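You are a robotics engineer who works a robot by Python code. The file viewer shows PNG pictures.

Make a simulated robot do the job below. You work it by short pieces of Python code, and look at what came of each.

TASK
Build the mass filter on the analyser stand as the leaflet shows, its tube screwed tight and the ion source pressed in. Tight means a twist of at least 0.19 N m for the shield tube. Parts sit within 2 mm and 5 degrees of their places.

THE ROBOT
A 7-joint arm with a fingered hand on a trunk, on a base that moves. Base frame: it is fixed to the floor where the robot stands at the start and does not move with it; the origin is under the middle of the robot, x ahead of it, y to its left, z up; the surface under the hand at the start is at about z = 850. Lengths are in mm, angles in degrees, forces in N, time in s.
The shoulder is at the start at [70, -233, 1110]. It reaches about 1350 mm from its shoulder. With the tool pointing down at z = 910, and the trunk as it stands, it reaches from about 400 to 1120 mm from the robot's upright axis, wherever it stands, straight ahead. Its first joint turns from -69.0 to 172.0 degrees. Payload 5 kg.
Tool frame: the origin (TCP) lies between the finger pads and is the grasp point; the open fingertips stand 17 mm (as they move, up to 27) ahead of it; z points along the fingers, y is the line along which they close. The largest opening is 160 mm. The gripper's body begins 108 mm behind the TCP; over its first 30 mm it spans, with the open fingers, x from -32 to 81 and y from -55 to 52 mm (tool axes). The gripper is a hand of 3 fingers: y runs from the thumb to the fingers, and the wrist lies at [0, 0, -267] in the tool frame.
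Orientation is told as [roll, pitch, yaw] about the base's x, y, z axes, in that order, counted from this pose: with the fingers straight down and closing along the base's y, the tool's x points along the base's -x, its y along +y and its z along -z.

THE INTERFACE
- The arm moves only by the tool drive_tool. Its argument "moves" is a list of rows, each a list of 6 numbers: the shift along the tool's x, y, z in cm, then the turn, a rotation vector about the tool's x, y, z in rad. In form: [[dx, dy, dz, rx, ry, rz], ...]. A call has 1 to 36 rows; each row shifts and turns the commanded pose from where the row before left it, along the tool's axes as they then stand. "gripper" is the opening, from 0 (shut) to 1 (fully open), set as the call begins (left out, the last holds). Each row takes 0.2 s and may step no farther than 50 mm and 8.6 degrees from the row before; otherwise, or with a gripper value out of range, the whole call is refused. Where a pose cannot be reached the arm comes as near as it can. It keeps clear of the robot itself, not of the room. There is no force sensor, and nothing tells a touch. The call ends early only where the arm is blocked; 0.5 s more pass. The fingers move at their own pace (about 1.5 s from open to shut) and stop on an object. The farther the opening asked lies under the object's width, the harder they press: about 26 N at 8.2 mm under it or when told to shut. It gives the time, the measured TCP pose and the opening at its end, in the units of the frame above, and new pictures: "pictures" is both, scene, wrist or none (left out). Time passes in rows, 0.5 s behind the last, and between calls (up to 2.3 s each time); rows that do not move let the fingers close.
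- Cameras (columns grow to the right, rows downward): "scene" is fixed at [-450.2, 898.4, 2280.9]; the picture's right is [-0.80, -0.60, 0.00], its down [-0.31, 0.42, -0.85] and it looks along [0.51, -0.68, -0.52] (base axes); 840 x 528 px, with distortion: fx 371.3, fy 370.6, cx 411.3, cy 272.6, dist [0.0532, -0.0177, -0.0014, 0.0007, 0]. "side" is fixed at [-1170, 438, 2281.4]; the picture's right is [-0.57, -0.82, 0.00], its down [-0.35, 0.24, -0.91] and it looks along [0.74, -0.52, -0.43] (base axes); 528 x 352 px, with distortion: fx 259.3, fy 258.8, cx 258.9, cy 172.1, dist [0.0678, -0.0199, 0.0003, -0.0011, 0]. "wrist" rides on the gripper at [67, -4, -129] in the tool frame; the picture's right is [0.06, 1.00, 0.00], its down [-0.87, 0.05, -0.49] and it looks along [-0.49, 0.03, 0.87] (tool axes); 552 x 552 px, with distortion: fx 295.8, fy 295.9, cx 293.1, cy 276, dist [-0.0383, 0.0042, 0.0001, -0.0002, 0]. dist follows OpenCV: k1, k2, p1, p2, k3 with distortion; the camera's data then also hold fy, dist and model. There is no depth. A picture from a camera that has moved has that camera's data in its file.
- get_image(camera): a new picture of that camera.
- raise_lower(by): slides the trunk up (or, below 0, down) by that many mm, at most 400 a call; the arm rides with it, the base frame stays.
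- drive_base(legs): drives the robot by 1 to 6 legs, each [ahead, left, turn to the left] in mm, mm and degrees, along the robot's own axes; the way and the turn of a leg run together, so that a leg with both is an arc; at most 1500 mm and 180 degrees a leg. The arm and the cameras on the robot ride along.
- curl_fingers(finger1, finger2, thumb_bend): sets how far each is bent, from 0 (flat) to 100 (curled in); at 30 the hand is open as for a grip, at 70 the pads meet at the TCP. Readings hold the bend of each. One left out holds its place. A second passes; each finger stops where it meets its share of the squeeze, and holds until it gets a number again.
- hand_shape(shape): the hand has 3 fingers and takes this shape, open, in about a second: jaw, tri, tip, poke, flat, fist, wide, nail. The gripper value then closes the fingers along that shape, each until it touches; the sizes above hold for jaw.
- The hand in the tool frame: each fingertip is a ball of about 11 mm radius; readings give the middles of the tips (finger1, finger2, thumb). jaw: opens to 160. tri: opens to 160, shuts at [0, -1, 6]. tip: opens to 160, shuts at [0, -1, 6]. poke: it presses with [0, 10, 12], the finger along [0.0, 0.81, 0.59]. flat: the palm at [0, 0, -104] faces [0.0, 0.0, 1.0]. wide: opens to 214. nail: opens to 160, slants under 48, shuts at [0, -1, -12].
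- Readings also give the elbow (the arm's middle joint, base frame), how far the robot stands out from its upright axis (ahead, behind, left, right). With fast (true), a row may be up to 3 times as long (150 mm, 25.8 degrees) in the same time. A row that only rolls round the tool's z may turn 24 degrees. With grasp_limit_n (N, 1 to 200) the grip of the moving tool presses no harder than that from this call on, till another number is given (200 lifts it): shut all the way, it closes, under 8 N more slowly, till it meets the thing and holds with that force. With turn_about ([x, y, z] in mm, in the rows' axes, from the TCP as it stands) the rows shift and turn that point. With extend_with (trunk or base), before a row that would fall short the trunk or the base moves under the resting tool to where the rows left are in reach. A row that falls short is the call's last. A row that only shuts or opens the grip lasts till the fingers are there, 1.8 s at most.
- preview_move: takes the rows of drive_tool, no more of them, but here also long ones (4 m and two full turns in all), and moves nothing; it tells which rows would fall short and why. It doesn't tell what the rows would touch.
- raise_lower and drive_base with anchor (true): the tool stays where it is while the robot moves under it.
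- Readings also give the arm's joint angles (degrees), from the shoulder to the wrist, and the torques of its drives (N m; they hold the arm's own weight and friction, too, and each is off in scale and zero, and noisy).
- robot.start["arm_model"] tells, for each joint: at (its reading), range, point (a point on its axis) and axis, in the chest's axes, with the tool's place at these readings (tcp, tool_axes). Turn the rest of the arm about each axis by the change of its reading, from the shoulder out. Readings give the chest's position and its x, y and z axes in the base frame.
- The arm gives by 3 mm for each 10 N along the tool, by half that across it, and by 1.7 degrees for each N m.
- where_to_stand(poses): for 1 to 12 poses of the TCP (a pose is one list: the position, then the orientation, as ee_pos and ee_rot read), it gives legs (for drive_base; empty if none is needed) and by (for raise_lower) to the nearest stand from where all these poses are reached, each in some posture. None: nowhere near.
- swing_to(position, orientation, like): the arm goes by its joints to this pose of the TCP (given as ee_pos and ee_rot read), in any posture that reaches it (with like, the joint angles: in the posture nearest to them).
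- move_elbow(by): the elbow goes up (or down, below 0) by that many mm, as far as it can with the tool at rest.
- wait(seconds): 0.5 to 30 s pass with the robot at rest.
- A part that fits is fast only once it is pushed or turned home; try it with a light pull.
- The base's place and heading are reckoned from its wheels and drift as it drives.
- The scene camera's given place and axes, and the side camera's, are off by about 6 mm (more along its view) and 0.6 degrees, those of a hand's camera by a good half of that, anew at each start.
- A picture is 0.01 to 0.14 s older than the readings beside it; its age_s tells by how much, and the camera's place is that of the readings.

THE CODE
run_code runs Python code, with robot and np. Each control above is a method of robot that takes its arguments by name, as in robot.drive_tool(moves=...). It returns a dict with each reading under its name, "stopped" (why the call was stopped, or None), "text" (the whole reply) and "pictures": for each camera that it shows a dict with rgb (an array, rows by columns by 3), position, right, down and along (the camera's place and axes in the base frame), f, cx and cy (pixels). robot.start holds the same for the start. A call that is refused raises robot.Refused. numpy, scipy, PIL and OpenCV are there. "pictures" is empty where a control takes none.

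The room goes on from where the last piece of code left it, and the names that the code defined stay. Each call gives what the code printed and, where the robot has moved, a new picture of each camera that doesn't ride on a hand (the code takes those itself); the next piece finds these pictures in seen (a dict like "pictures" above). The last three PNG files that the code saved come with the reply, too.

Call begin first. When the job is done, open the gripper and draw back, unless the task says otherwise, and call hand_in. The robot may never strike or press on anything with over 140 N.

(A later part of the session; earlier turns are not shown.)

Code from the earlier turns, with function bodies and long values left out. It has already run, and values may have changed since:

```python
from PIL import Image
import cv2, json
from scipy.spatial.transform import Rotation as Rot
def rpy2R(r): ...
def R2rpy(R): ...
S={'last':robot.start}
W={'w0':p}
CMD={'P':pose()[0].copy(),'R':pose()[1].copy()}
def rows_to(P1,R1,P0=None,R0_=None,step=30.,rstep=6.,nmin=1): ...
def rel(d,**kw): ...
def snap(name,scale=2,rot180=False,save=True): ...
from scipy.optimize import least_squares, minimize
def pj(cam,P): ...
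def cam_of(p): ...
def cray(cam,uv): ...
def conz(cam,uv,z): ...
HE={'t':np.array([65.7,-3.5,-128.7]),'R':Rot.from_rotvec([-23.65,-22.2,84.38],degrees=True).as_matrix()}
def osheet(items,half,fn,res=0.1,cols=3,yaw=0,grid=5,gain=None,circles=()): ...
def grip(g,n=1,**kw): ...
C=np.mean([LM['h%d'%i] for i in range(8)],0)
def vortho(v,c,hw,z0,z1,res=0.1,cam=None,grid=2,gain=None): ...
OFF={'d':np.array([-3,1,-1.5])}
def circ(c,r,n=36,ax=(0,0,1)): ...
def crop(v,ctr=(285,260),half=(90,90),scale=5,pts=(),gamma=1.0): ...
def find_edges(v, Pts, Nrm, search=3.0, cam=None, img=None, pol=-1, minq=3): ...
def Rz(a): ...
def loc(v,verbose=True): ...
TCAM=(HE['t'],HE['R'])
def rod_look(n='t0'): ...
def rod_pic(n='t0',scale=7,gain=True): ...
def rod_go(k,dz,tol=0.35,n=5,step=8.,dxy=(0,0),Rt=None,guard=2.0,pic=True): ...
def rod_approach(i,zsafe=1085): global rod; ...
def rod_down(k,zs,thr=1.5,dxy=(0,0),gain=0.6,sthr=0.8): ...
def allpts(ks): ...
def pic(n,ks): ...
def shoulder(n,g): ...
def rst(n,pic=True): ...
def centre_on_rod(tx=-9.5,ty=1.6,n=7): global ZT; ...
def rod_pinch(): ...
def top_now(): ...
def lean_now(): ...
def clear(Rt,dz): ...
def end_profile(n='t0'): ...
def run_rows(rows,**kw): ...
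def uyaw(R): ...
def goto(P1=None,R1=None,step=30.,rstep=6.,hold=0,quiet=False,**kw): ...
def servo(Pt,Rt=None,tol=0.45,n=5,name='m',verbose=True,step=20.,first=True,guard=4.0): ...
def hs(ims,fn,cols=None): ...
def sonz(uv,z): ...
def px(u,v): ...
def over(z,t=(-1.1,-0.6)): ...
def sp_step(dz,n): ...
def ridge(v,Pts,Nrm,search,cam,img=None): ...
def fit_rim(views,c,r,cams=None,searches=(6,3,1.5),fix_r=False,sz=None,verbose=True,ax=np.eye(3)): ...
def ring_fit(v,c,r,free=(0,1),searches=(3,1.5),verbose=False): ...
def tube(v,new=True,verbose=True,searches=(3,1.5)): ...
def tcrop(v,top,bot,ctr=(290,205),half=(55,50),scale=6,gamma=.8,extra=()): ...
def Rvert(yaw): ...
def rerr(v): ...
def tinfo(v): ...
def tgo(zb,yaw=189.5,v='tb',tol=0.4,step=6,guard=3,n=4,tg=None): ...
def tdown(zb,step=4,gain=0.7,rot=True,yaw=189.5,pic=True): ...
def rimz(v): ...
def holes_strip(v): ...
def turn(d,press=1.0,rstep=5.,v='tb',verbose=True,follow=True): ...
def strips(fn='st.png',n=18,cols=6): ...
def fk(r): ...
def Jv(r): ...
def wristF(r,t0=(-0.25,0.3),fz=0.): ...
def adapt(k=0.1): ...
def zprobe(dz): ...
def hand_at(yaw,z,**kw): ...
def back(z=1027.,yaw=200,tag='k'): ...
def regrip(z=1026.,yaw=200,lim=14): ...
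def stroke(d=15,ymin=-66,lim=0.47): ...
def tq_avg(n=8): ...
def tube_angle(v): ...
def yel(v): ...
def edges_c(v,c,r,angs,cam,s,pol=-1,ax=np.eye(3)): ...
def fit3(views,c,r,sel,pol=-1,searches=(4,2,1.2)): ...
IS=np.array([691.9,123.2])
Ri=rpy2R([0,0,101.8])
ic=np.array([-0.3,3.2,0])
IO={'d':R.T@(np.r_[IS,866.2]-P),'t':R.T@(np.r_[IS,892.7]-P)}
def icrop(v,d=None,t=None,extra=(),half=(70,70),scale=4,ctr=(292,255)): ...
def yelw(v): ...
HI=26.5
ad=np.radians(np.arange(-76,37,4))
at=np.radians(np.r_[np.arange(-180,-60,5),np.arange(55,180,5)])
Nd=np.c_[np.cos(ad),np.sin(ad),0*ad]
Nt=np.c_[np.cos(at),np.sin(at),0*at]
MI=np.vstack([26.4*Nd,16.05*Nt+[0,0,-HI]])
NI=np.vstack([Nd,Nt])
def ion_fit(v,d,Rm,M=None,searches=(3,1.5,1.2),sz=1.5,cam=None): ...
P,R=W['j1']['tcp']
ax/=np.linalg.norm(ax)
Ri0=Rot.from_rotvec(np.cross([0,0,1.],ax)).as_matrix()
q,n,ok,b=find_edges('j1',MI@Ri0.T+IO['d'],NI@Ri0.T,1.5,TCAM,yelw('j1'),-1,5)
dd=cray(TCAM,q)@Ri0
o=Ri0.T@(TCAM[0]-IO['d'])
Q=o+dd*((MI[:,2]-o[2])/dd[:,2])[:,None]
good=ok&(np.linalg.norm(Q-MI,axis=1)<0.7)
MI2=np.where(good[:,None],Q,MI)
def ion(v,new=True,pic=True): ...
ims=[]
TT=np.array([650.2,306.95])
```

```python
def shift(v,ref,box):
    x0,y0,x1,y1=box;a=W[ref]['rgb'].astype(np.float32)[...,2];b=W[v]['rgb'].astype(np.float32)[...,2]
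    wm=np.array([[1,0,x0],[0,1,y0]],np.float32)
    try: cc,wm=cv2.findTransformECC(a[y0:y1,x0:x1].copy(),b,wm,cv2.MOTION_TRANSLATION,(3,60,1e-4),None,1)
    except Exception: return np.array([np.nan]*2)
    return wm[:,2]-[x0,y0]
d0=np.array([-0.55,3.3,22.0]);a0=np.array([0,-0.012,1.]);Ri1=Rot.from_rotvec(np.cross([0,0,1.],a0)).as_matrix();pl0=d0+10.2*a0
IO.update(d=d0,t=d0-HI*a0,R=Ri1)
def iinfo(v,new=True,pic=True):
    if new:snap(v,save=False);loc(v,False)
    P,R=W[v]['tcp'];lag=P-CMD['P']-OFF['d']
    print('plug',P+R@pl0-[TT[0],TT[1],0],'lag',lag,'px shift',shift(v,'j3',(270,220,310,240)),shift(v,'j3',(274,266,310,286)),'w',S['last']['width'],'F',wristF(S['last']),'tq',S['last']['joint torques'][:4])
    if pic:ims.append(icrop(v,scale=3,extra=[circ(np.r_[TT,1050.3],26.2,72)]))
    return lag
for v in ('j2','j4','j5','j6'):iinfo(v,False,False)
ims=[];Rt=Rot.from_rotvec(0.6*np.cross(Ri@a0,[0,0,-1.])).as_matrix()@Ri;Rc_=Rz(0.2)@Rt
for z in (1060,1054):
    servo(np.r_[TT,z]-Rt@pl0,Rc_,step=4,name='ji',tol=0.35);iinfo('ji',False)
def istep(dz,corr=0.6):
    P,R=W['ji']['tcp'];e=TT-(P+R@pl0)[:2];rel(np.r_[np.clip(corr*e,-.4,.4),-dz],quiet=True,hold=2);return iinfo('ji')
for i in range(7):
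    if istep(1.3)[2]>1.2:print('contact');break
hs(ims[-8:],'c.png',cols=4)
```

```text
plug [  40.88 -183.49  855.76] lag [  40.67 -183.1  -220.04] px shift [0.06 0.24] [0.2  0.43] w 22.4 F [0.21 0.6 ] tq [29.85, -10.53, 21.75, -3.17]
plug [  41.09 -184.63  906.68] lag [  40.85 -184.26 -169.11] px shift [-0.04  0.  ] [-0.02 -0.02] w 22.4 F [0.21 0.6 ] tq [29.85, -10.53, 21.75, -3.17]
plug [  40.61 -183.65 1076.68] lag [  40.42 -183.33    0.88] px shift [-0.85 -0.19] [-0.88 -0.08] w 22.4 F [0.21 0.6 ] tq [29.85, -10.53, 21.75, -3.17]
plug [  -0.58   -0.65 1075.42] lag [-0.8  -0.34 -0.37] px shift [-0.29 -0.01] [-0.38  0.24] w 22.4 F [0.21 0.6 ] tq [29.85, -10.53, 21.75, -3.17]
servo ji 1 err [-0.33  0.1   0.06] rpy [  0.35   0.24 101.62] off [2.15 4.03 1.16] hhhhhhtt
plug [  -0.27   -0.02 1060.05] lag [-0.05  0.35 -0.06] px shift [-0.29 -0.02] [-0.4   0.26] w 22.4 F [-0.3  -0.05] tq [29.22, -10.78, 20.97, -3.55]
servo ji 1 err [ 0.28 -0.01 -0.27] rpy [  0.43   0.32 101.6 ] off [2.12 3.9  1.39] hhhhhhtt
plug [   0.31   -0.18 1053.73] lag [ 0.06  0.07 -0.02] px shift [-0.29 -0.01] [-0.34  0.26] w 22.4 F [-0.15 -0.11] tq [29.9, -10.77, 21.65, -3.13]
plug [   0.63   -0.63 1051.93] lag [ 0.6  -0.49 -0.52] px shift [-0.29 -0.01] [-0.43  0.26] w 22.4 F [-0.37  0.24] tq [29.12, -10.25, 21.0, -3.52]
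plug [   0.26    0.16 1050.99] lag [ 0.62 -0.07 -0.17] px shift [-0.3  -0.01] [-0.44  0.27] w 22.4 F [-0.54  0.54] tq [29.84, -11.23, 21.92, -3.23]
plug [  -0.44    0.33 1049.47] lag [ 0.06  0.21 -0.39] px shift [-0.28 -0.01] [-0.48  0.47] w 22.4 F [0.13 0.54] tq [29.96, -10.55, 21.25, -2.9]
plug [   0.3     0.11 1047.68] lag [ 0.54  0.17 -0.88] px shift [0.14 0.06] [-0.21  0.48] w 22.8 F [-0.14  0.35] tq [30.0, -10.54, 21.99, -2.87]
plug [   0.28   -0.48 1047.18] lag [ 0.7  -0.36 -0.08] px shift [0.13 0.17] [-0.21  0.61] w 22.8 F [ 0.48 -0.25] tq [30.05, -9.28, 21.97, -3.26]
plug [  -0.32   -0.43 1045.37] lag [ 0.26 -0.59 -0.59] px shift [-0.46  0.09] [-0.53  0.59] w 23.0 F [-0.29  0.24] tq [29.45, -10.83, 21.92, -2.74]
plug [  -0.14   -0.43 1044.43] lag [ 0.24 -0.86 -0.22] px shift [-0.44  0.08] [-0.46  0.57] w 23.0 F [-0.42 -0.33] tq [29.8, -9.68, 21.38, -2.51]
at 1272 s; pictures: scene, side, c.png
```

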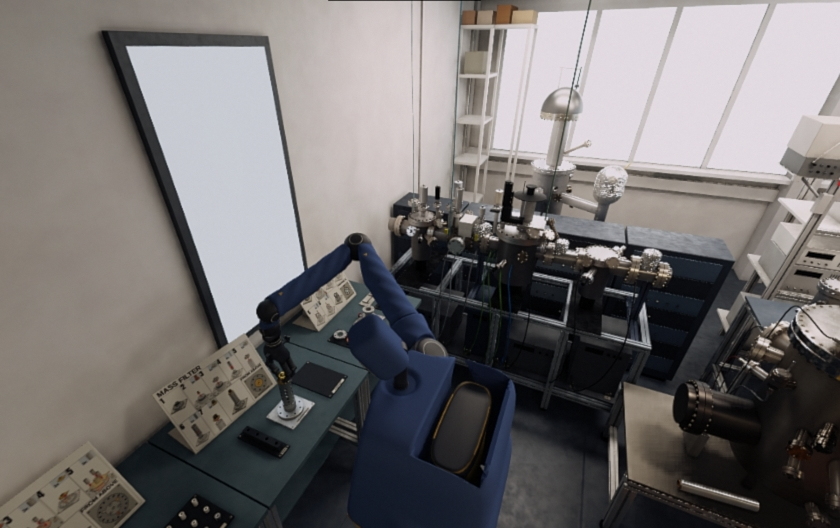

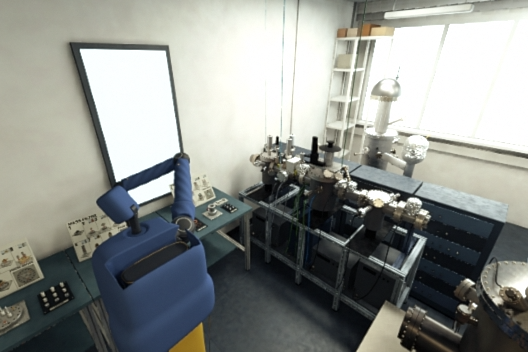

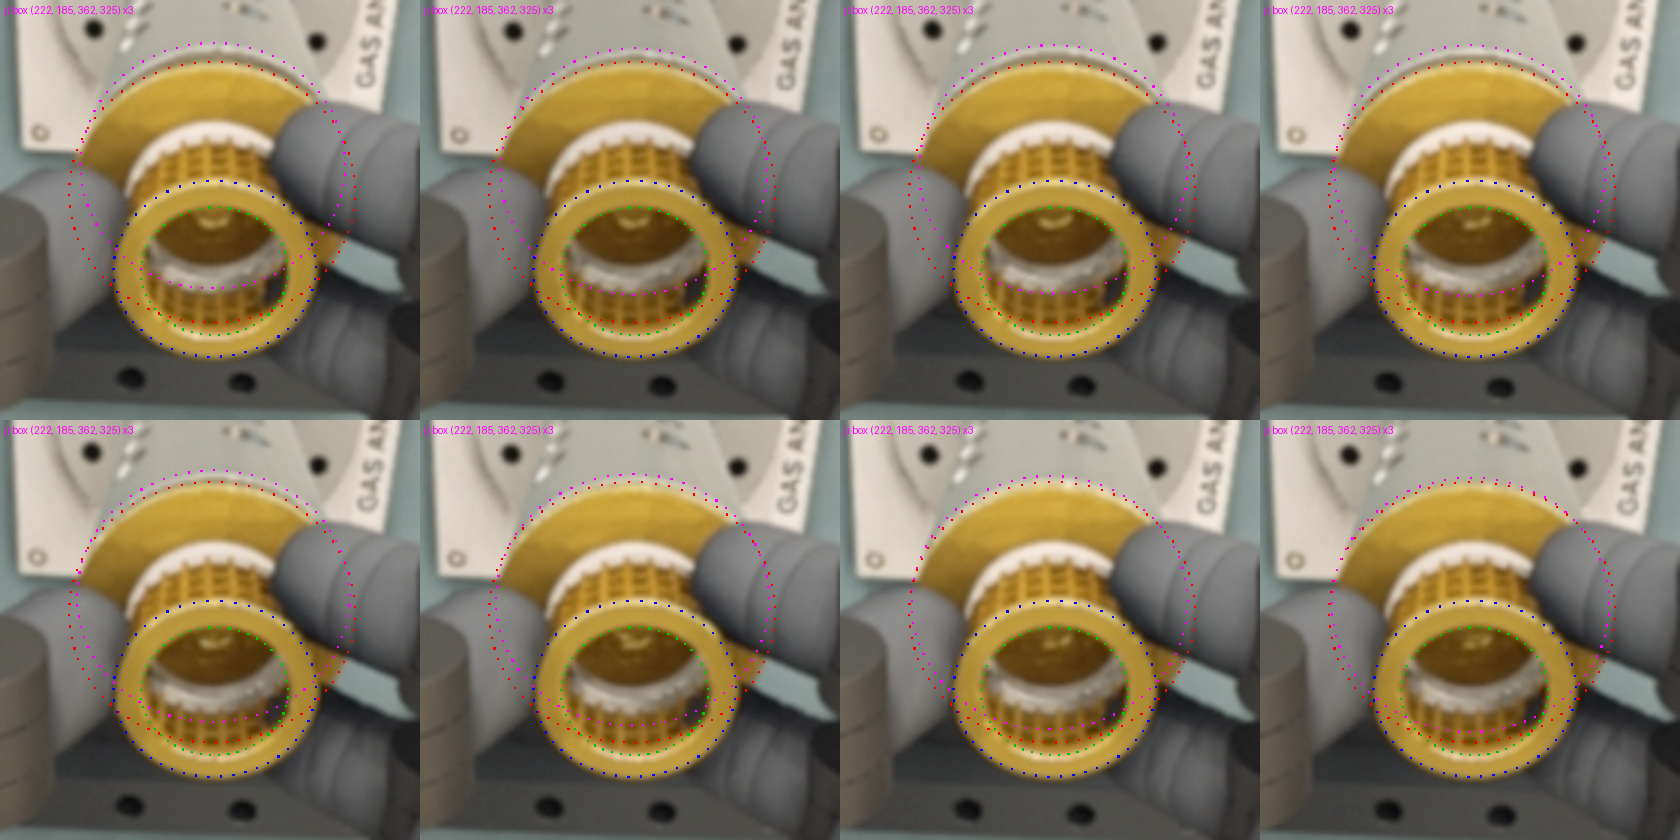

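```python
OFF['d']=OFF['d']+[0.2,-0.5,-0.35];ims=[]
grip(0.0,n=3,grasp_limit_n=20);iinfo('ji')
for i in range(8):
    lag=istep(1.0,corr=0.2)
    if lag[2]>5:break
hs(ims[-8:],'c.png',cols=4)
```

```text
plug [  -0.36   -0.41 1044.16] lag [-0.18 -0.34 -0.15] px shift [-0.53  0.31] [-0.56  0.97] w 22.1 F [0.13 0.42] tq [29.86, -9.88, 21.23, -2.45]
plug [   0.14   -0.32 1043.86] lag [ 0.23 -0.32  0.56] px shift [-0.34  0.35] [-0.23  0.85] w 22.1 F [ 0.48 -0.19] tq [29.64, -9.49, 20.5, -3.65]
plug [  -0.04   -0.08 1043.65] lag [ 0.09 -0.14  1.35] px shift [-0.08  0.41] [0.09 1.03] w 22.1 F [1.39 2.09] tq [30.38, -10.57, 20.54, -3.2]
plug [   0.19   -0.07 1043.48] lag [ 0.32 -0.14  2.18] px shift [0.32 0.68] [0.28 1.36] w 22.6 F [2.55 0.87] tq [27.17, -10.26, 18.69, -4.13]
plug [   0.02    0.05 1043.46] lag [ 0.17 -0.02  3.15] px shift [-0.05  0.64] [0.05 1.42] w 22.7 F [0.63 1.69] tq [26.73, -10.42, 19.31, -2.53]
plug [   0.22    0.17 1043.07] lag [0.38 0.12 3.76] px shift [0.24 0.76] [0.48 1.56] w 22.9 F [0.97 3.94] tq [25.17, -11.82, 17.75, -2.9]
plug [   0.11    0.12 1042.95] lag [0.3  0.1  4.64] px shift [0.11 0.83] [0.29 1.63] w 22.9 F [0.41 3.7 ] tq [25.27, -11.38, 16.96, -2.7]
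plug [   0.27    0.13 1042.68] lag [0.51 0.11 5.38] px shift [0.38 1.02] [0.35 1.77] w 23.1 F [0.37 3.62] tq [24.54, -10.67, 15.85, -1.46]
at 1278 s; pictures: scene, side, c.png
```

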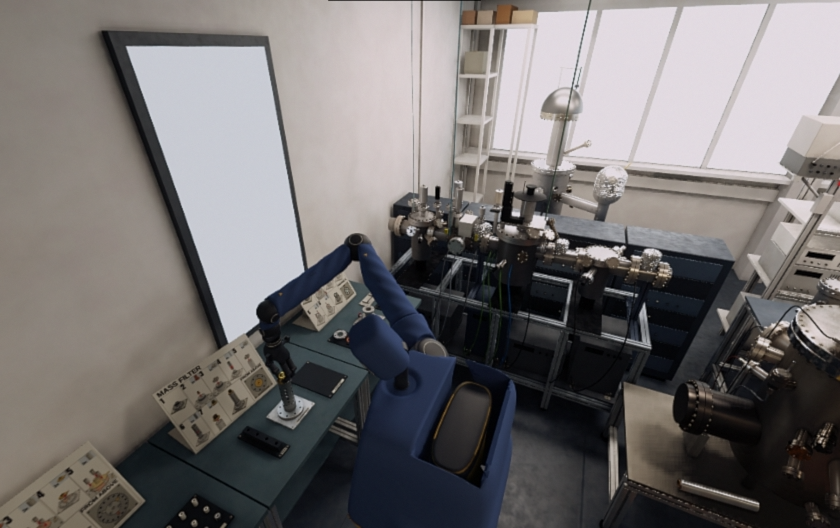

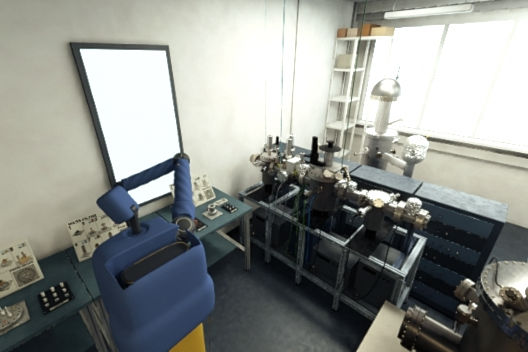

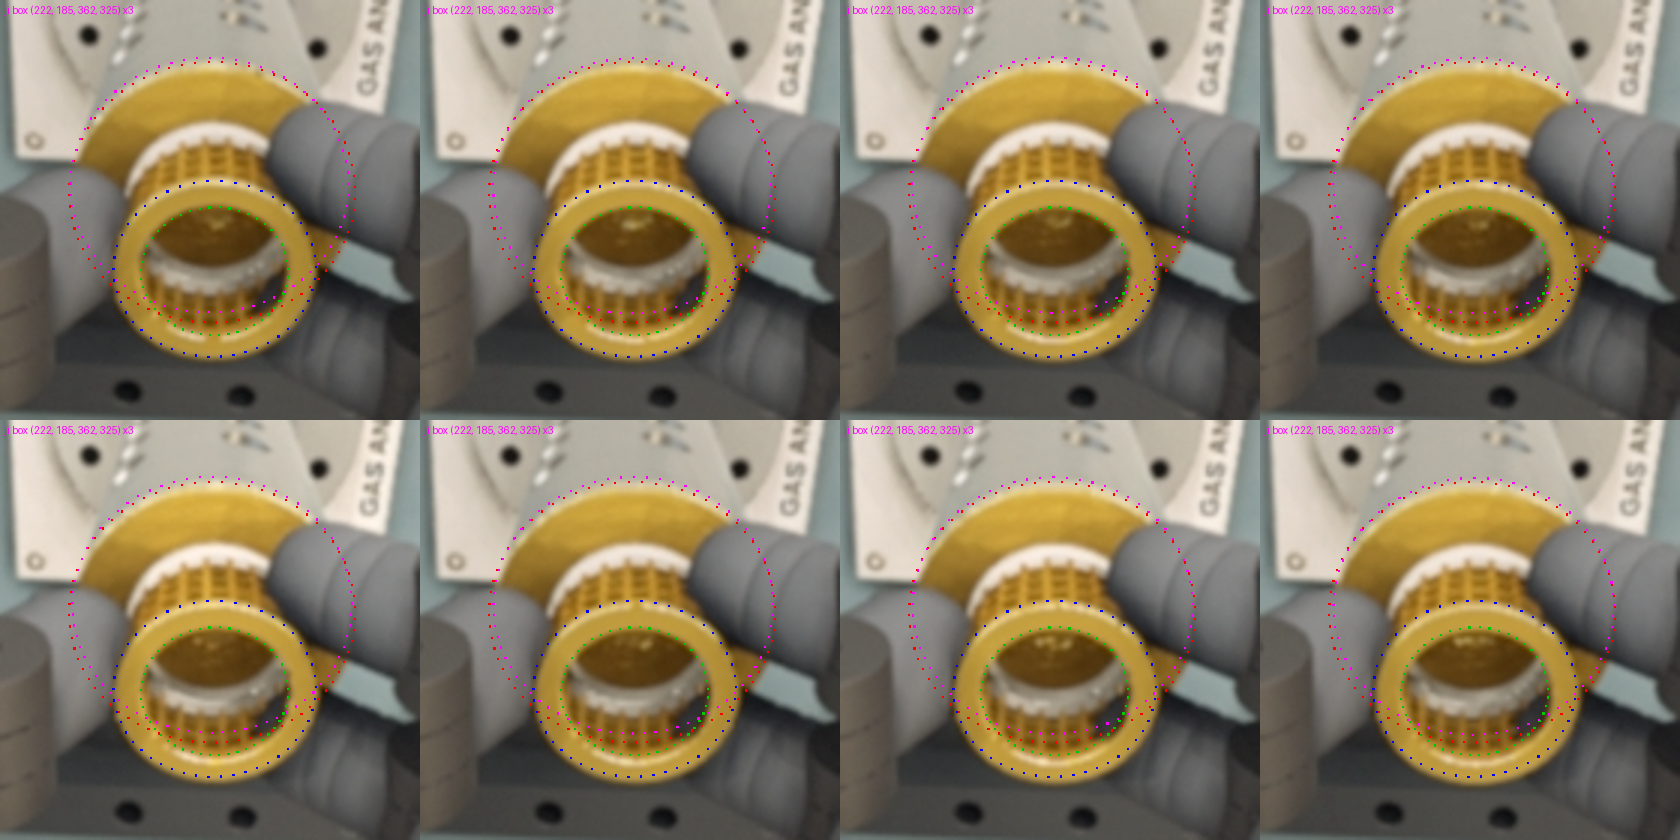

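```python
ims=[]
for dz in (-3,-2.6,-1.0,-1.0,-1.0):
    lag=istep(dz,corr=0.0)
hs(ims[-8:],'c.png',cols=5)
```

```text
plug [   0.12    0.1  1043.18] lag [0.35 0.09 2.88] px shift [0.29 0.77] [0.38 1.54] w 22.8 F [-0.57  1.85] tq [28.09, -10.28, 18.58, -0.68]
plug [  -0.05   -0.06 1043.53] lag [ 0.18 -0.1   0.62] px shift [0.03 0.47] [0.34 1.18] w 22.6 F [-1.33  1.62] tq [28.34, -10.3, 20.53, -2.24]
plug [  -0.34   -0.12 1043.9 ] lag [-0.13 -0.17 -0.  ] px shift [-0.28  0.24] [-0.23  0.84] w 22.7 F [-2.29  1.11] tq [30.42, -9.97, 22.02, -2.49]
plug [  -0.18   -0.   1044.08] lag [ 0.03 -0.05 -0.82] px shift [-0.02  0.04] [-0.    0.54] w 22.3 F [-1.06  2.87] tq [30.2, -11.62, 23.53, -3.37]
plug [  -0.13   -0.08 1044.15] lag [ 0.09 -0.12 -1.76] px shift [0.07 0.16] [0.01 0.51] w 22.2 F [-0.11  1.95] tq [31.73, -10.95, 24.38, -3.68]
at 1281 s; pictures: scene, side
```

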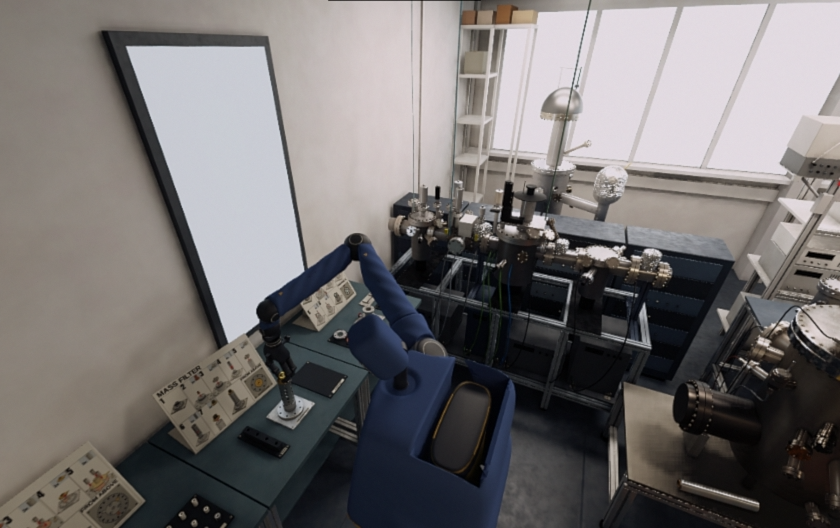

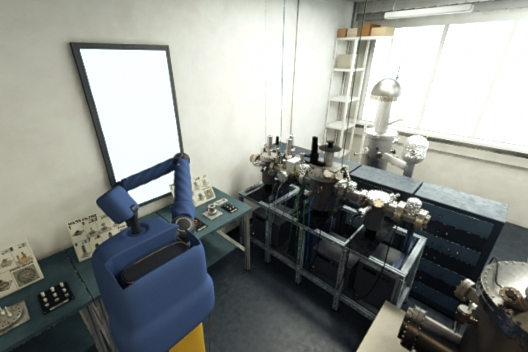

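```python
ims=[]
istep(1.8,corr=0);grip(0.0,n=3,grasp_limit_n=200)
for dz in (3,2.5,1.5,1.5,1.5,1.0,1.0):
    lag=istep(dz,corr=0.0)
    if lag[2]>9:break
grip(0.0,n=4)
while lag[2]>0.8:
    lag=istep(-min(3.5,lag[2]),corr=0)
hs(ims[-10:],'c.png',cols=5)
```

```text
plug [   0.25    0.09 1043.99] lag [ 0.49  0.06 -0.12] px shift [0.45 0.13] [0.49 0.66] w 22.5 F [1.83 0.65] tq [31.12, -9.56, 22.89, -4.53]
plug [   0.37    0.15 1043.75] lag [0.62 0.12 2.65] px shift [0.59 0.41] [0.69 1.04] w 21.5 F [-1.67  1.49] tq [28.12, -11.42, 18.91, -2.48]
plug [   0.45    0.08 1043.26] lag [0.71 0.03 4.65] px shift [0.57 0.63] [0.45 1.42] w 21.6 F [-1.3   3.14] tq [25.06, -11.78, 17.62, -2.65]
plug [   0.47    0.08 1042.81] lag [0.72 0.01 5.7 ] px shift [0.49 0.85] [0.5  1.56] w 22.0 F [-0.65  4.15] tq [23.09, -12.2, 14.55, -1.38]
plug [   0.51    0.11 1042.67] lag [0.76 0.05 7.06] px shift [0.61 1.04] [0.52 1.78] w 22.1 F [-0.49  4.6 ] tq [22.75, -12.28, 13.78, -1.13]
plug [   0.53    0.14 1042.42] lag [0.78 0.09 8.31] px shift [0.69 1.12] [0.59 1.92] w 22.0 F [-0.29  4.73] tq [21.97, -13.01, 12.9, -0.8]
plug [   0.54    0.15 1042.39] lag [0.79 0.09 9.29] px shift [0.71 1.13] [0.63 1.92] w 22.0 F [0.18 4.97] tq [21.55, -13.39, 13.21, -1.06]
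plug [   0.5     0.21 1042.78] lag [0.76 0.14 6.17] px shift [0.63 0.86] [0.62 1.62] w 22.0 F [0.42 4.83] tq [23.78, -11.09, 15.47, -1.53]
plug [   0.44    0.   1043.35] lag [ 0.72 -0.06  3.24] px shift [0.61 0.6 ] [0.48 1.44] w 22.0 F [-0.53  3.86] tq [26.74, -11.37, 18.66, -0.81]
plug [   0.2     0.21 1043.59] lag [0.44 0.2  0.25] px shift [0.35 0.11] [0.37 0.71] w 21.8 F [-3.02  4.61] tq [29.47, -11.61, 22.48, -1.3]
at 1290 s; pictures: scene, side
```

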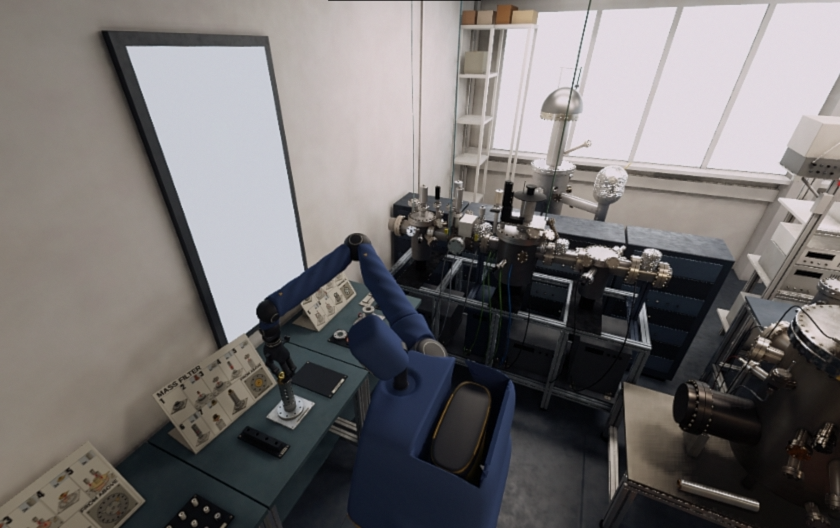

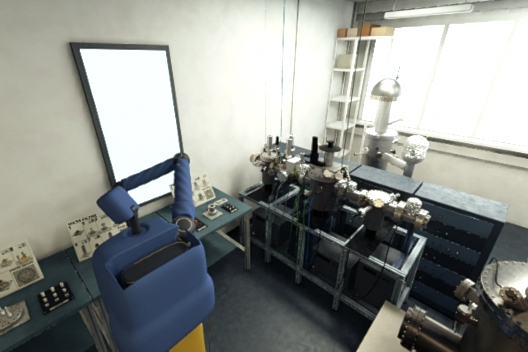

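```python
grip(56/160,n=6);snap('z0',save=False);loc('z0')
rel([0,0,55],step=8,quiet=True,hold=1);grip(1.0,n=5);snap('z1',save=False);loc('z1')
def side_pose(target,yaw,tilt,dist,dz=0):
    Rf=rpy2R([0,0,yaw]);R=Rf@Rot.from_rotvec([0,-np.radians(tilt),0]).as_matrix();cam=np.array(target,float)+Rf[:,0]*dist+[0,0,dz]
    return cam-R@HE['t'],R
Ps,Rs_=side_pose(np.r_[TT,1051],101.8,35,175);print(Ps,Rs_[:,2],R2rpy(Rs_))
back_=rpy2R([0,0,101.8])[:,0]*70
Pm=Ps+back_;Pm[2]=CMD['P'][2]
rows=rows_to(Pm,Rs_,step=25)+rows_to(Ps+back_,Rs_,P0=Pm,R0_=Rs_,step=25)+rows_to(Ps,Rs_,P0=Ps+back_,R0_=Rs_,step=25)
print(robot.preview_move(moves=rows)['text'])
```

```text
loc z0 TCP [ 652.67  308.4  1075.94] [  0.45   0.34 101.61] vs cmd [1.52 4.42 1.48] hhhhhhttr px 0.04
 loc z1 TCP [ 652.36  308.67 1130.81] [  0.49   0.35 101.64] vs cmd [1.21 4.69 1.35] hhhhhhttrrr px 0.06
[658.26 262.25 986.86] [-0.12  0.56 -0.82] [  0.  -35.  101.8]
every row is in reach
fingertips at the last pose, as now bent (base frame): [[573.0, 239.0, 974.0], [567.0, 263.0, 991.0], [749.0, 287.0, 984.0]]
at 1296 s; pictures: scene, side
```

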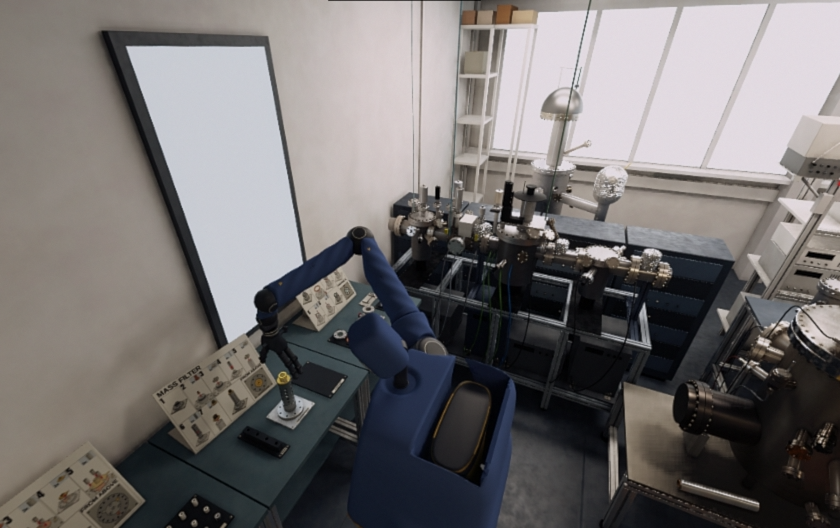

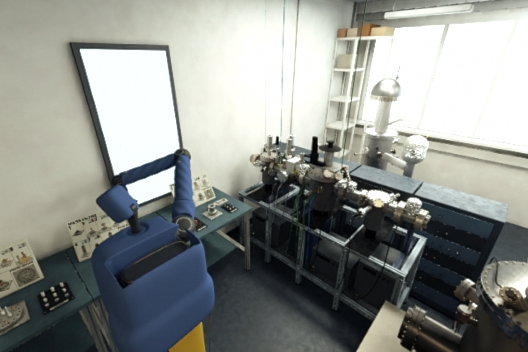

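```python
o_=np.array([1.5,3.5,1.2])
goto(Pm-o_,Rs_,step=25,quiet=True);goto(Ps+back_-o_,step=20,quiet=True);goto(Ps-o_,step=12,hold=3)
snap('z2',rot180=True);loc('z2')
a=vortho('z2',TT,34,1030,1088,res=0.07);b=vortho('z2',TT,40,866,930,res=0.085);hs([a,b],'vo.png')
```

```text
t 1302.2 pos [657.8, 263.7, 988.8] rot [0.0, -35.0, 101.8] w 159.9 err [1.04 4.95 3.14] [0. 0. 0.] 
 loc z2 TCP [658.18 263.77 987.12] [  0.04 -34.89 101.69] vs cmd [1.42 5.02 1.46] hhhhhhr px 0.04
at 1302 s; pictures: scene, side, z2.png, vo.png
```

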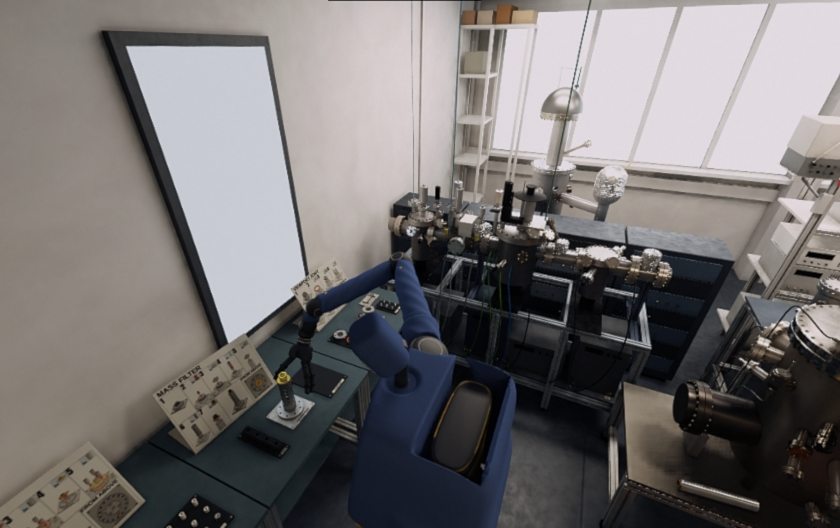

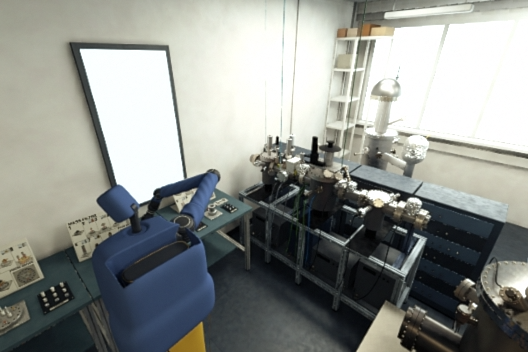

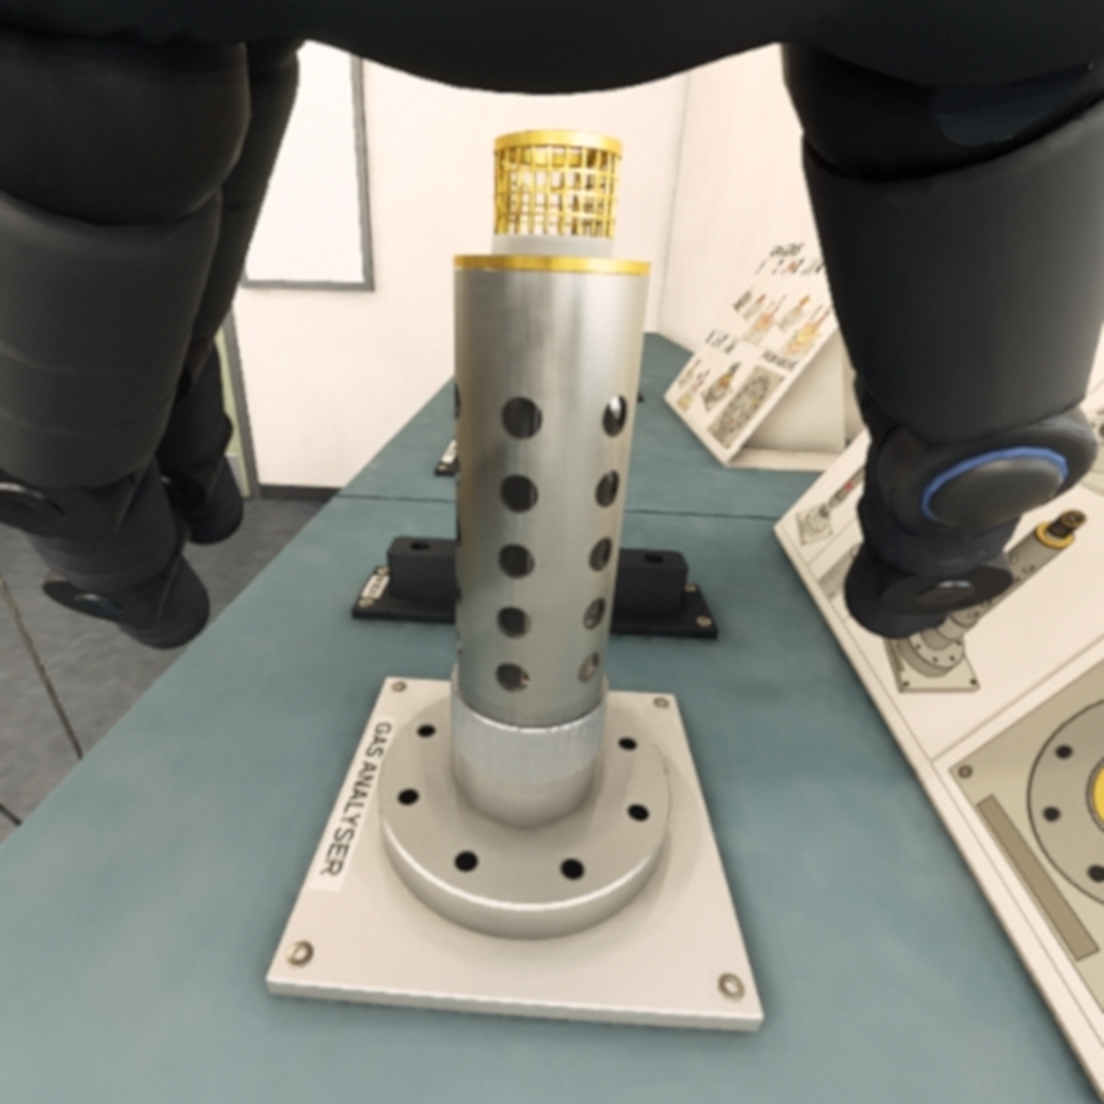

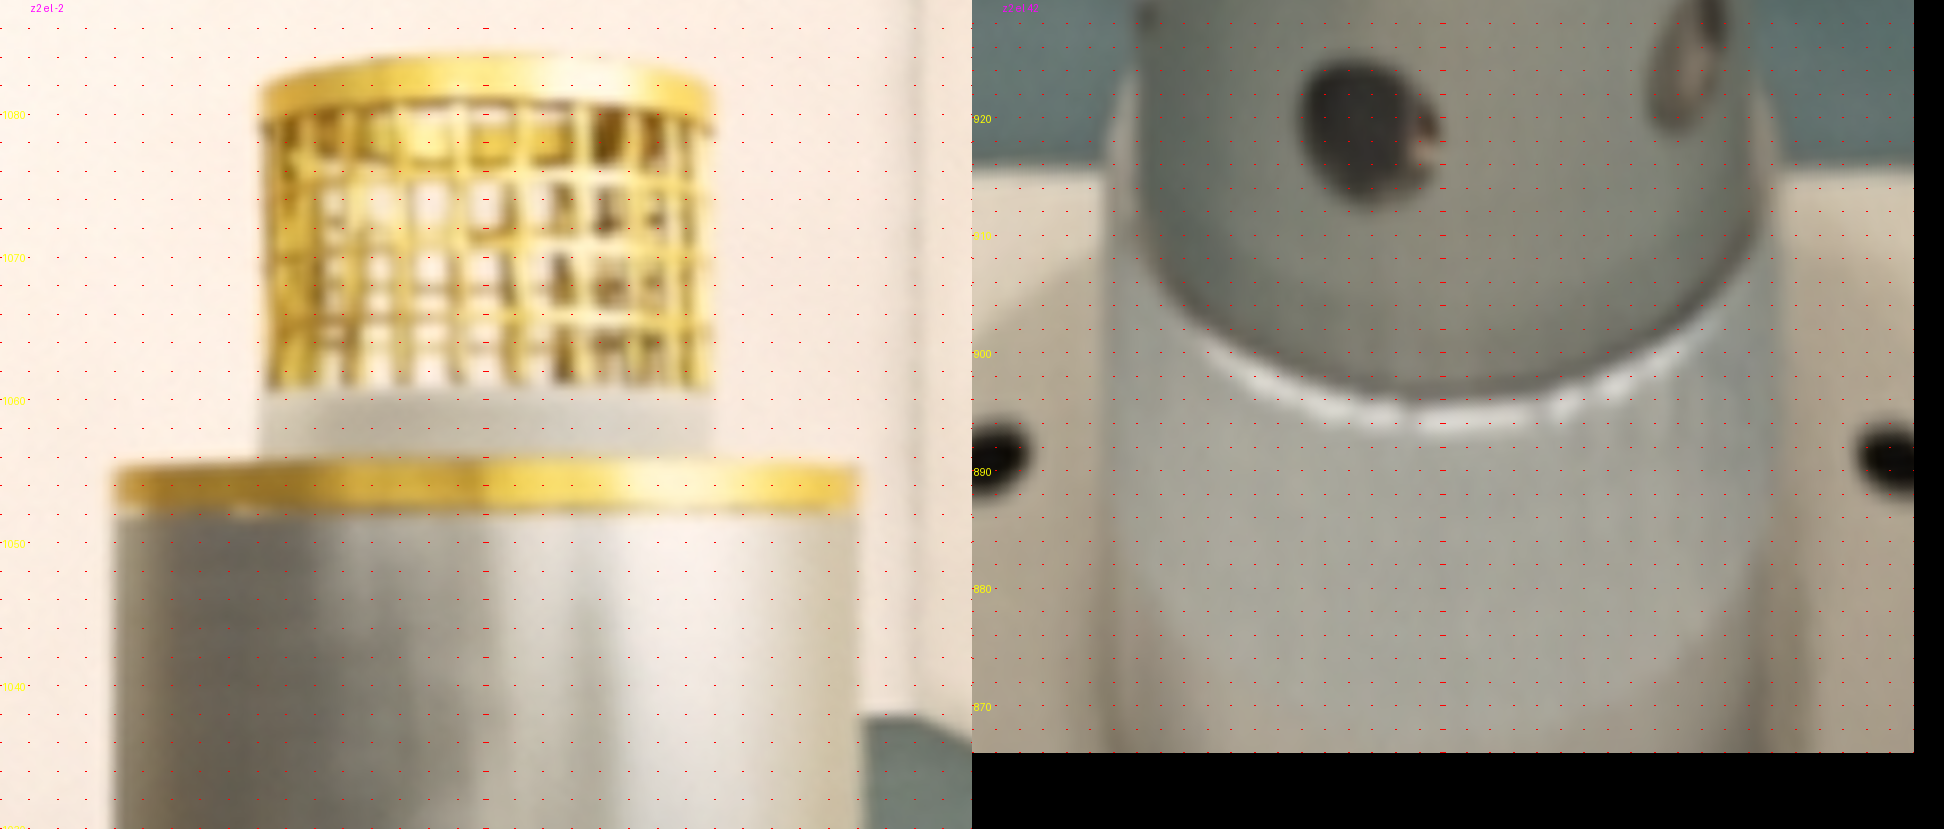

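```python
goto(Ps+back_-o_,step=15,quiet=True);goto(np.r_[(Pm-o_)[:2],1170],step=25,quiet=True)
goto([650,300,1180],[0,0,60],step=25,quiet=True,gripper=0.3)
goto([690,600,1150],[0,0,11.8],step=25,hold=2);snap('lf0');loc('lf0')
loc('w_now')
print('w_now bl',conz(cam_of(W['w_now']),[[265,280],[526,272]],851))
print('bench rear/left',sonz([px(372,507),px(675,667)],850),'neighbour',sonz([px(363,655)],850),sonz([px(222,504)],1123))
for v in W:
    p=W[v]
    try: cam=cam_of(p)
    except Exception: continue
    out=[]
    for nm,X in (('bl',[735,660,850]),('br',[819,251,850])):
        c=(np.array(X)-cam[0])@cam[1];u=pj(cam,X)[0]
        if c[2]>0 and abs(c[0]/c[2])<1 and abs(c[1]/c[2])<1 and 10<u[0]<540 and 10<u[1]<500: out.append((nm,np.round(u)))
    if any(o[0]=='bl' for o in out):print(v,p['rd'].get('time'),out)
```

```text
t 1311.4 pos [694.4, 603.7, 1151.0] rot [0.2, -0.1, 11.6] w 47.8 err [4.4 3.7 1. ] [ 0.22 -0.06 -0.2 ] 
 loc lf0 TCP [ 693.04  604.26 1152.43] [ 0.06  0.09 11.62] vs cmd [3.04 4.26 2.43] hhhhhhr px 0.08
 loc w_now TCP [805.86 701.63 911.48] [ -0.18   1.73 -89.24] vs cmd [ 251.44 2327.73    7.05]  px None
w_now bl [[792.1  661.42 851.  ]
 [983.7  682.88 851.  ]]
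bench rear/left [[1008.8   765.3   850.  ]
 [ 387.41  625.17  850.  ]] neighbour [[765.88 877.06 850.  ]] [[ 896.55  904.56 1123.  ]]
Traceback (most recent call last):
  File "code143", line 15, in <module>
    if any(o[0]=='bl' for o in out):print(v,p['rd'].get('time'),out)
                                            ~^^^^^^
KeyError: 'rd'
at 1311 s; pictures: scene, side, lf0.png
```

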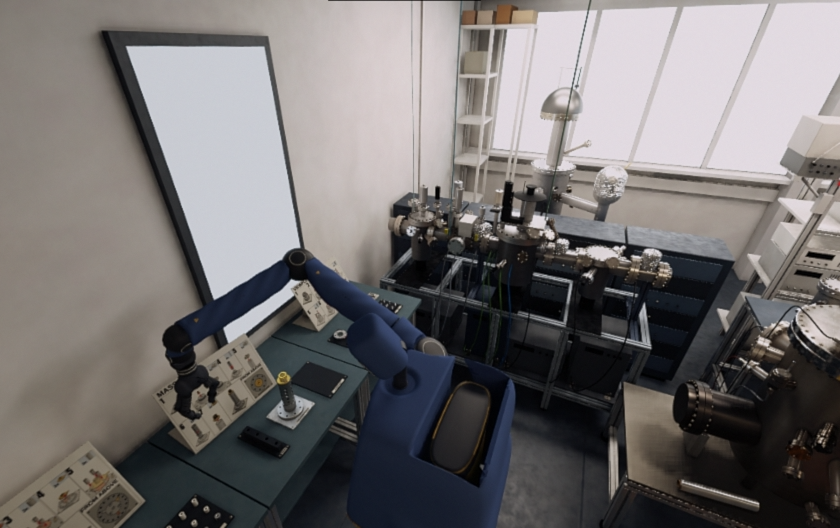

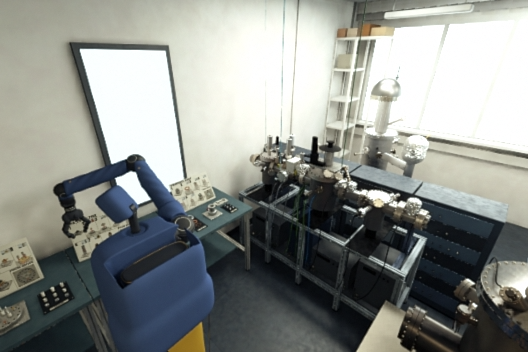

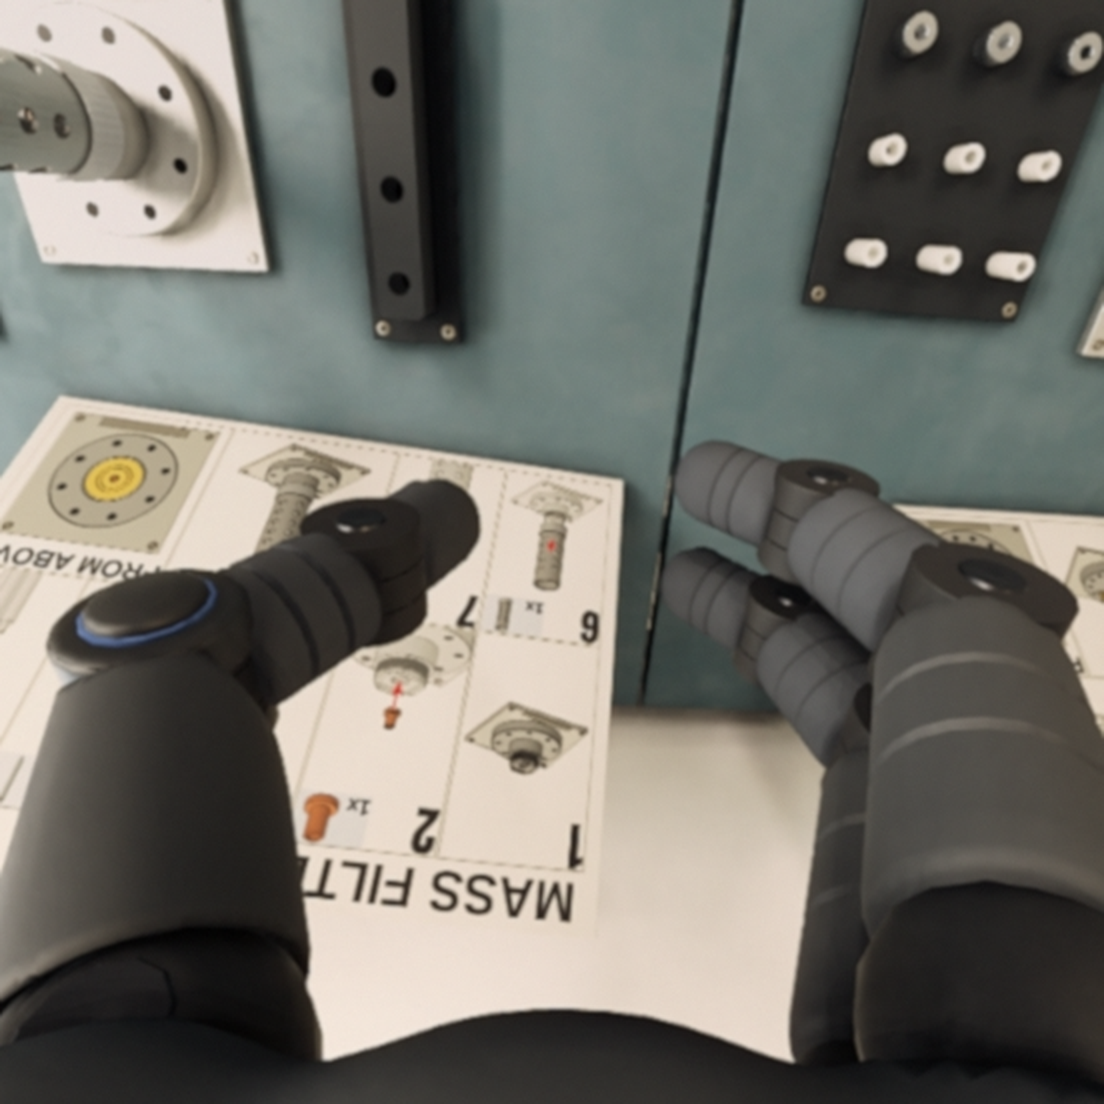

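```python
print('now',conz(cam_of(W['lf0']),[[311.5,239],[30,198]],851))
print('neighbour front edge',conz(cam_of(W['lf0']),[[443,251],[551,258]],851),'tray',conz(cam_of(W['lf0']),[[402,151],[513,160]],856))
cands=[]
for v in W:
    p=W[v]
    try: cam=cam_of(p)
    except Exception: continue
    c=(np.array([735,660,850])-cam[0])@cam[1];u=pj(cam,[735,660,850])[0]
    if c[2]>0 and abs(c[0]/c[2])<1 and abs(c[1]/c[2])<1 and 10<u[0]<540 and 10<u[1]<500: cands.append((v,p.get('rd',{}).get('time'),np.round(u)))
print(cands)
for P_ in ([870,770,910],[880,790,930]):
    rows=rows_to(np.array([760,770,1100.]),rpy2R([0,0,5]),step=40)+rows_to(np.array(P_,float),rpy2R([0,0,5]),P0=np.array([760,770,1100.]),R0_=rpy2R([0,0,5]),step=40)
    print(robot.preview_move(moves=rows)['text'])
print(robot.where_to_stand(poses=[[880,790,910,0,0,5],[790,760,910,0,0,12]])['text'])
```

```text
now [[789.76 665.52 851.  ]
 [834.93 243.24 851.  ]]
neighbour front edge [[ 753.34  876.2   851.  ]
 [ 715.53 1060.74  851.  ]] tray [[633.79 744.72 856.  ]
 [601.09 899.01 856.  ]]
[('w0', None, array([500., 239.])), ('w1', 17.1, array([466., 145.])), ('w2', 18.9, array([445., 120.])), ('a0', 22.5, array([520., 290.])), ('a4', 32.3, array([340., 379.])), ('a5', 34.6, array([413., 302.])), ('a6', 37.2, array([501., 302.])), ('a7', 39.4, array([406., 413.])), ('b0', 56.8, array([190., 383.])), ('b1', 59.1, array([ 45., 286.])), ('b2', 62.8, array([337., 393.])), ('b3', 65.6, array([524., 387.])), ('b4', 67.8, array([508., 261.])), ('b5', 69.7, array([423., 269.])), ('b8', 79.5, array([513., 303.])), ('tip0.20', 114.9, array([518., 311.])), ('tip0.06', 116.6, array([518., 311.])), ('tip0.00', 117.5, array([518., 311.])), ('tri0.20', 121.3, array([518., 311.])), ('tri0.06', 122.6, array([518., 311.])), ('tri0.00',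 123.5, array([518., 311.])), ('jaw0.20', 127.3, array([518., 311.])), ('jaw0.06', 129.0, array([518., 311.])), ('jaw0.00', 129.9, array([518., 311.])), ('nail0.20', 133.9, array([518., 311.])), ('nail0.06', 135.4, array([518., 311.])), ('nail0.00', 136.3, array([518., 311.])), ('f0', 143.8, array([150., 364.])), ('f1', 145.7, array([165., 279.])), ('f2', 150.3, array([151., 293.])), ('f3', 154.0, array([398., 328.])), ('cf55', 169.0, array([522., 320.])), ('cf60', 180.4, array([522., 319.])), ('cf63', 171.8, array([522., 319.])), ('cf66', 173.2, array([522., 319.])), ('cf68', 174.6, array([522., 319.])), ('cf70', 176.0, array([522., 319.])), ('cf73', 177.4, array([522., 319.])), ('cf76', 178.8, array([522., 319.])), ('g0', 824.9, array([401., 344.])), ('g1', 839.4, array([410., 363.])), ('h66.0', 188.0, array([409., 364.])), ('h67.5', 188.9, array([409., 364.])), ('h68.5', 189.8, array([409., 364.])), ('h69.5', 191.1, array([409., 364.])), ('h71.0', 192.1, array([409., 363.])), ('h73.0', 193.0, array([409., 363.])), ('i4', 198.8, array([406., 356.])), ('i5', 203.8, array([407., 357.])), ('k20', 212.2, array([414., 363.])), ('k14', 213.7, array([414., 363.])), ('k10', 214.6, array([414., 363.])), ('k6', 215.7, array([414., 363.])), ('l1', 1122.1, array([498., 346.])), ('l2', 1124.9, array([149., 385.])), ('l4', 225.8, array([414., 363.])), ('a', 908.2, array([245., 395.])), ('b', 841.2, array([409., 362.])), ('c', 842.1, array([410., 362.])), ('d', 843.1, array([409., 362.])), ('e', 844.2, array([406., 354.])), ('f', 851.4, array([400., 342.])), ('k1', 1091.3, array([496., 346.])), ('n1', 1152.9, array([497., 346.])), ('n2', 1156.0, array([147., 383.])), ('p0', 480.7, array([223., 460.])), ('p1', 489.2, array([195., 469.])), ('p2', 486.1, array([220., 471.])), ('p3', 490.3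, array([195., 469.])), ('q2', 596.1, array([166., 440.])), ('r0', 934.7, array([185., 291.])), ('r1', 937.8, array([187., 276.])), ('s0', 998.9, array([167., 393.])), ('s1', 1001.2, array([176., 368.])), ('s2', 1004.9, array([506., 300.])), ('t0', 995.8, array([166., 392.])), ('u1', 1015.4, array([166., 437.])), ('tmp', 907.2, array([245., 395.])), ('v1', 1223.8, array([194., 358.])), ('v2', 1226.9, array([494., 290.])), ('w_now', 937.8, array([187., 276.])), ('x1', 948.5, array([498., 294.])), ('x2', 952.0, array([191., 362.])), ('y0', 955.2, array([139., 424.])), ('y1', 956.1, array([127., 450.])), ('y2', 957.7, array([109., 485.])), ('r5', 977.8, array([132., 435.])), ('r6', 983.3, array([181., 373.])), ('u10', 1040.2, array([41., 33.])), ('tb', 1215.0, array([ 76., 342.])), ('k2', 1094.4, array([148., 381.])), ('o1', 1184.3, array([498., 348.])), ('o2', 1187.1, array([146., 383.])), ('j5', 1259.5, array([206., 421.])), ('j6', 1263.9, array([194., 358.])), ('ji', 1290.0, array([188., 373.])), ('z0', 1292.2, array([188., 372.])), ('z1', 1296.2, array([196., 349.])), ('z2', 1302.2, array([197., 289.])), ('lf0', 1311.4, array([319., 205.]))]
would fall short: row 9, 10, 11 (row 9: joint 2, 3 at its end (1 is at the shoulder); short by 25.0 mm and 0.0 degrees; another posture of the arm reaches the last pose; with extend_with the robot looks for a place from which the rows are in reach)
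fingertips at the last pose, as now bent (base frame): [[856.0, 805.0, 905.0], [886.0, 807.0, 904.0], [877.0, 736.0, 907.0]]
would fall short: row 8, 9, 10, 11 (row 8: joint 2, 3 at its end (1 is at the shoulder); short by 22.0 mm and 0.0 degrees; no clear posture reaches the last pose from here; it does with the base 100.0 mm ahead and 0.0 to the left; it does with the tool turned by [23.0, -19.0, 0.0] degrees about the base axes; with extend_with the robot looks for a place from which the rows are in reach)
fingertips at the last pose, as now bent (base frame): [[866.0, 825.0, 926.0], [896.0, 827.0, 925.0], [887.0, 757.0, 928.0]]
legs: [[225.0, 75.0, 0.0]]
by: 0.0
at 1311 s; pictures: scene, side
```

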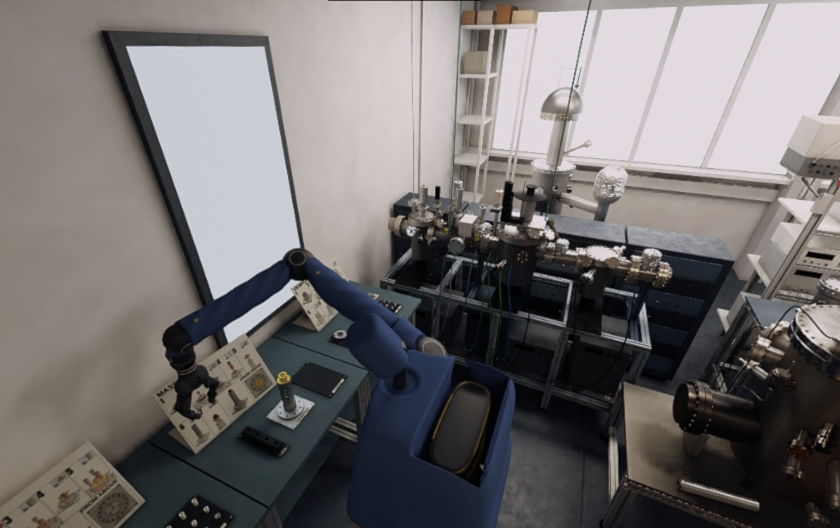

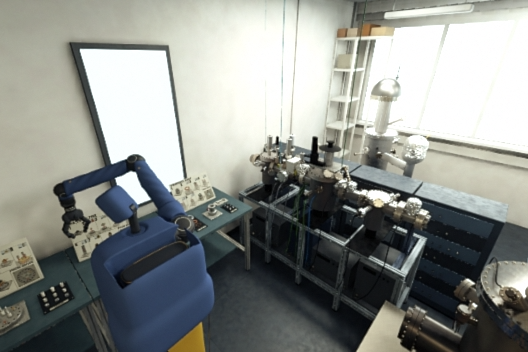

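```python
osheet([(v,np.array([750,650,851.])) for v in ('a5','b5','f3','p0','g1','lf0')],80,'o.png',res=0.35,grid=20,cols=3)
osheet([(v,np.array([840,250,851.])) for v in ('a5','b5','f3','p0','g1','lf0')],80,'o2.png',res=0.35,grid=20,cols=3)
```

```text
at 1311 s; pictures: o.png, o2.png
```

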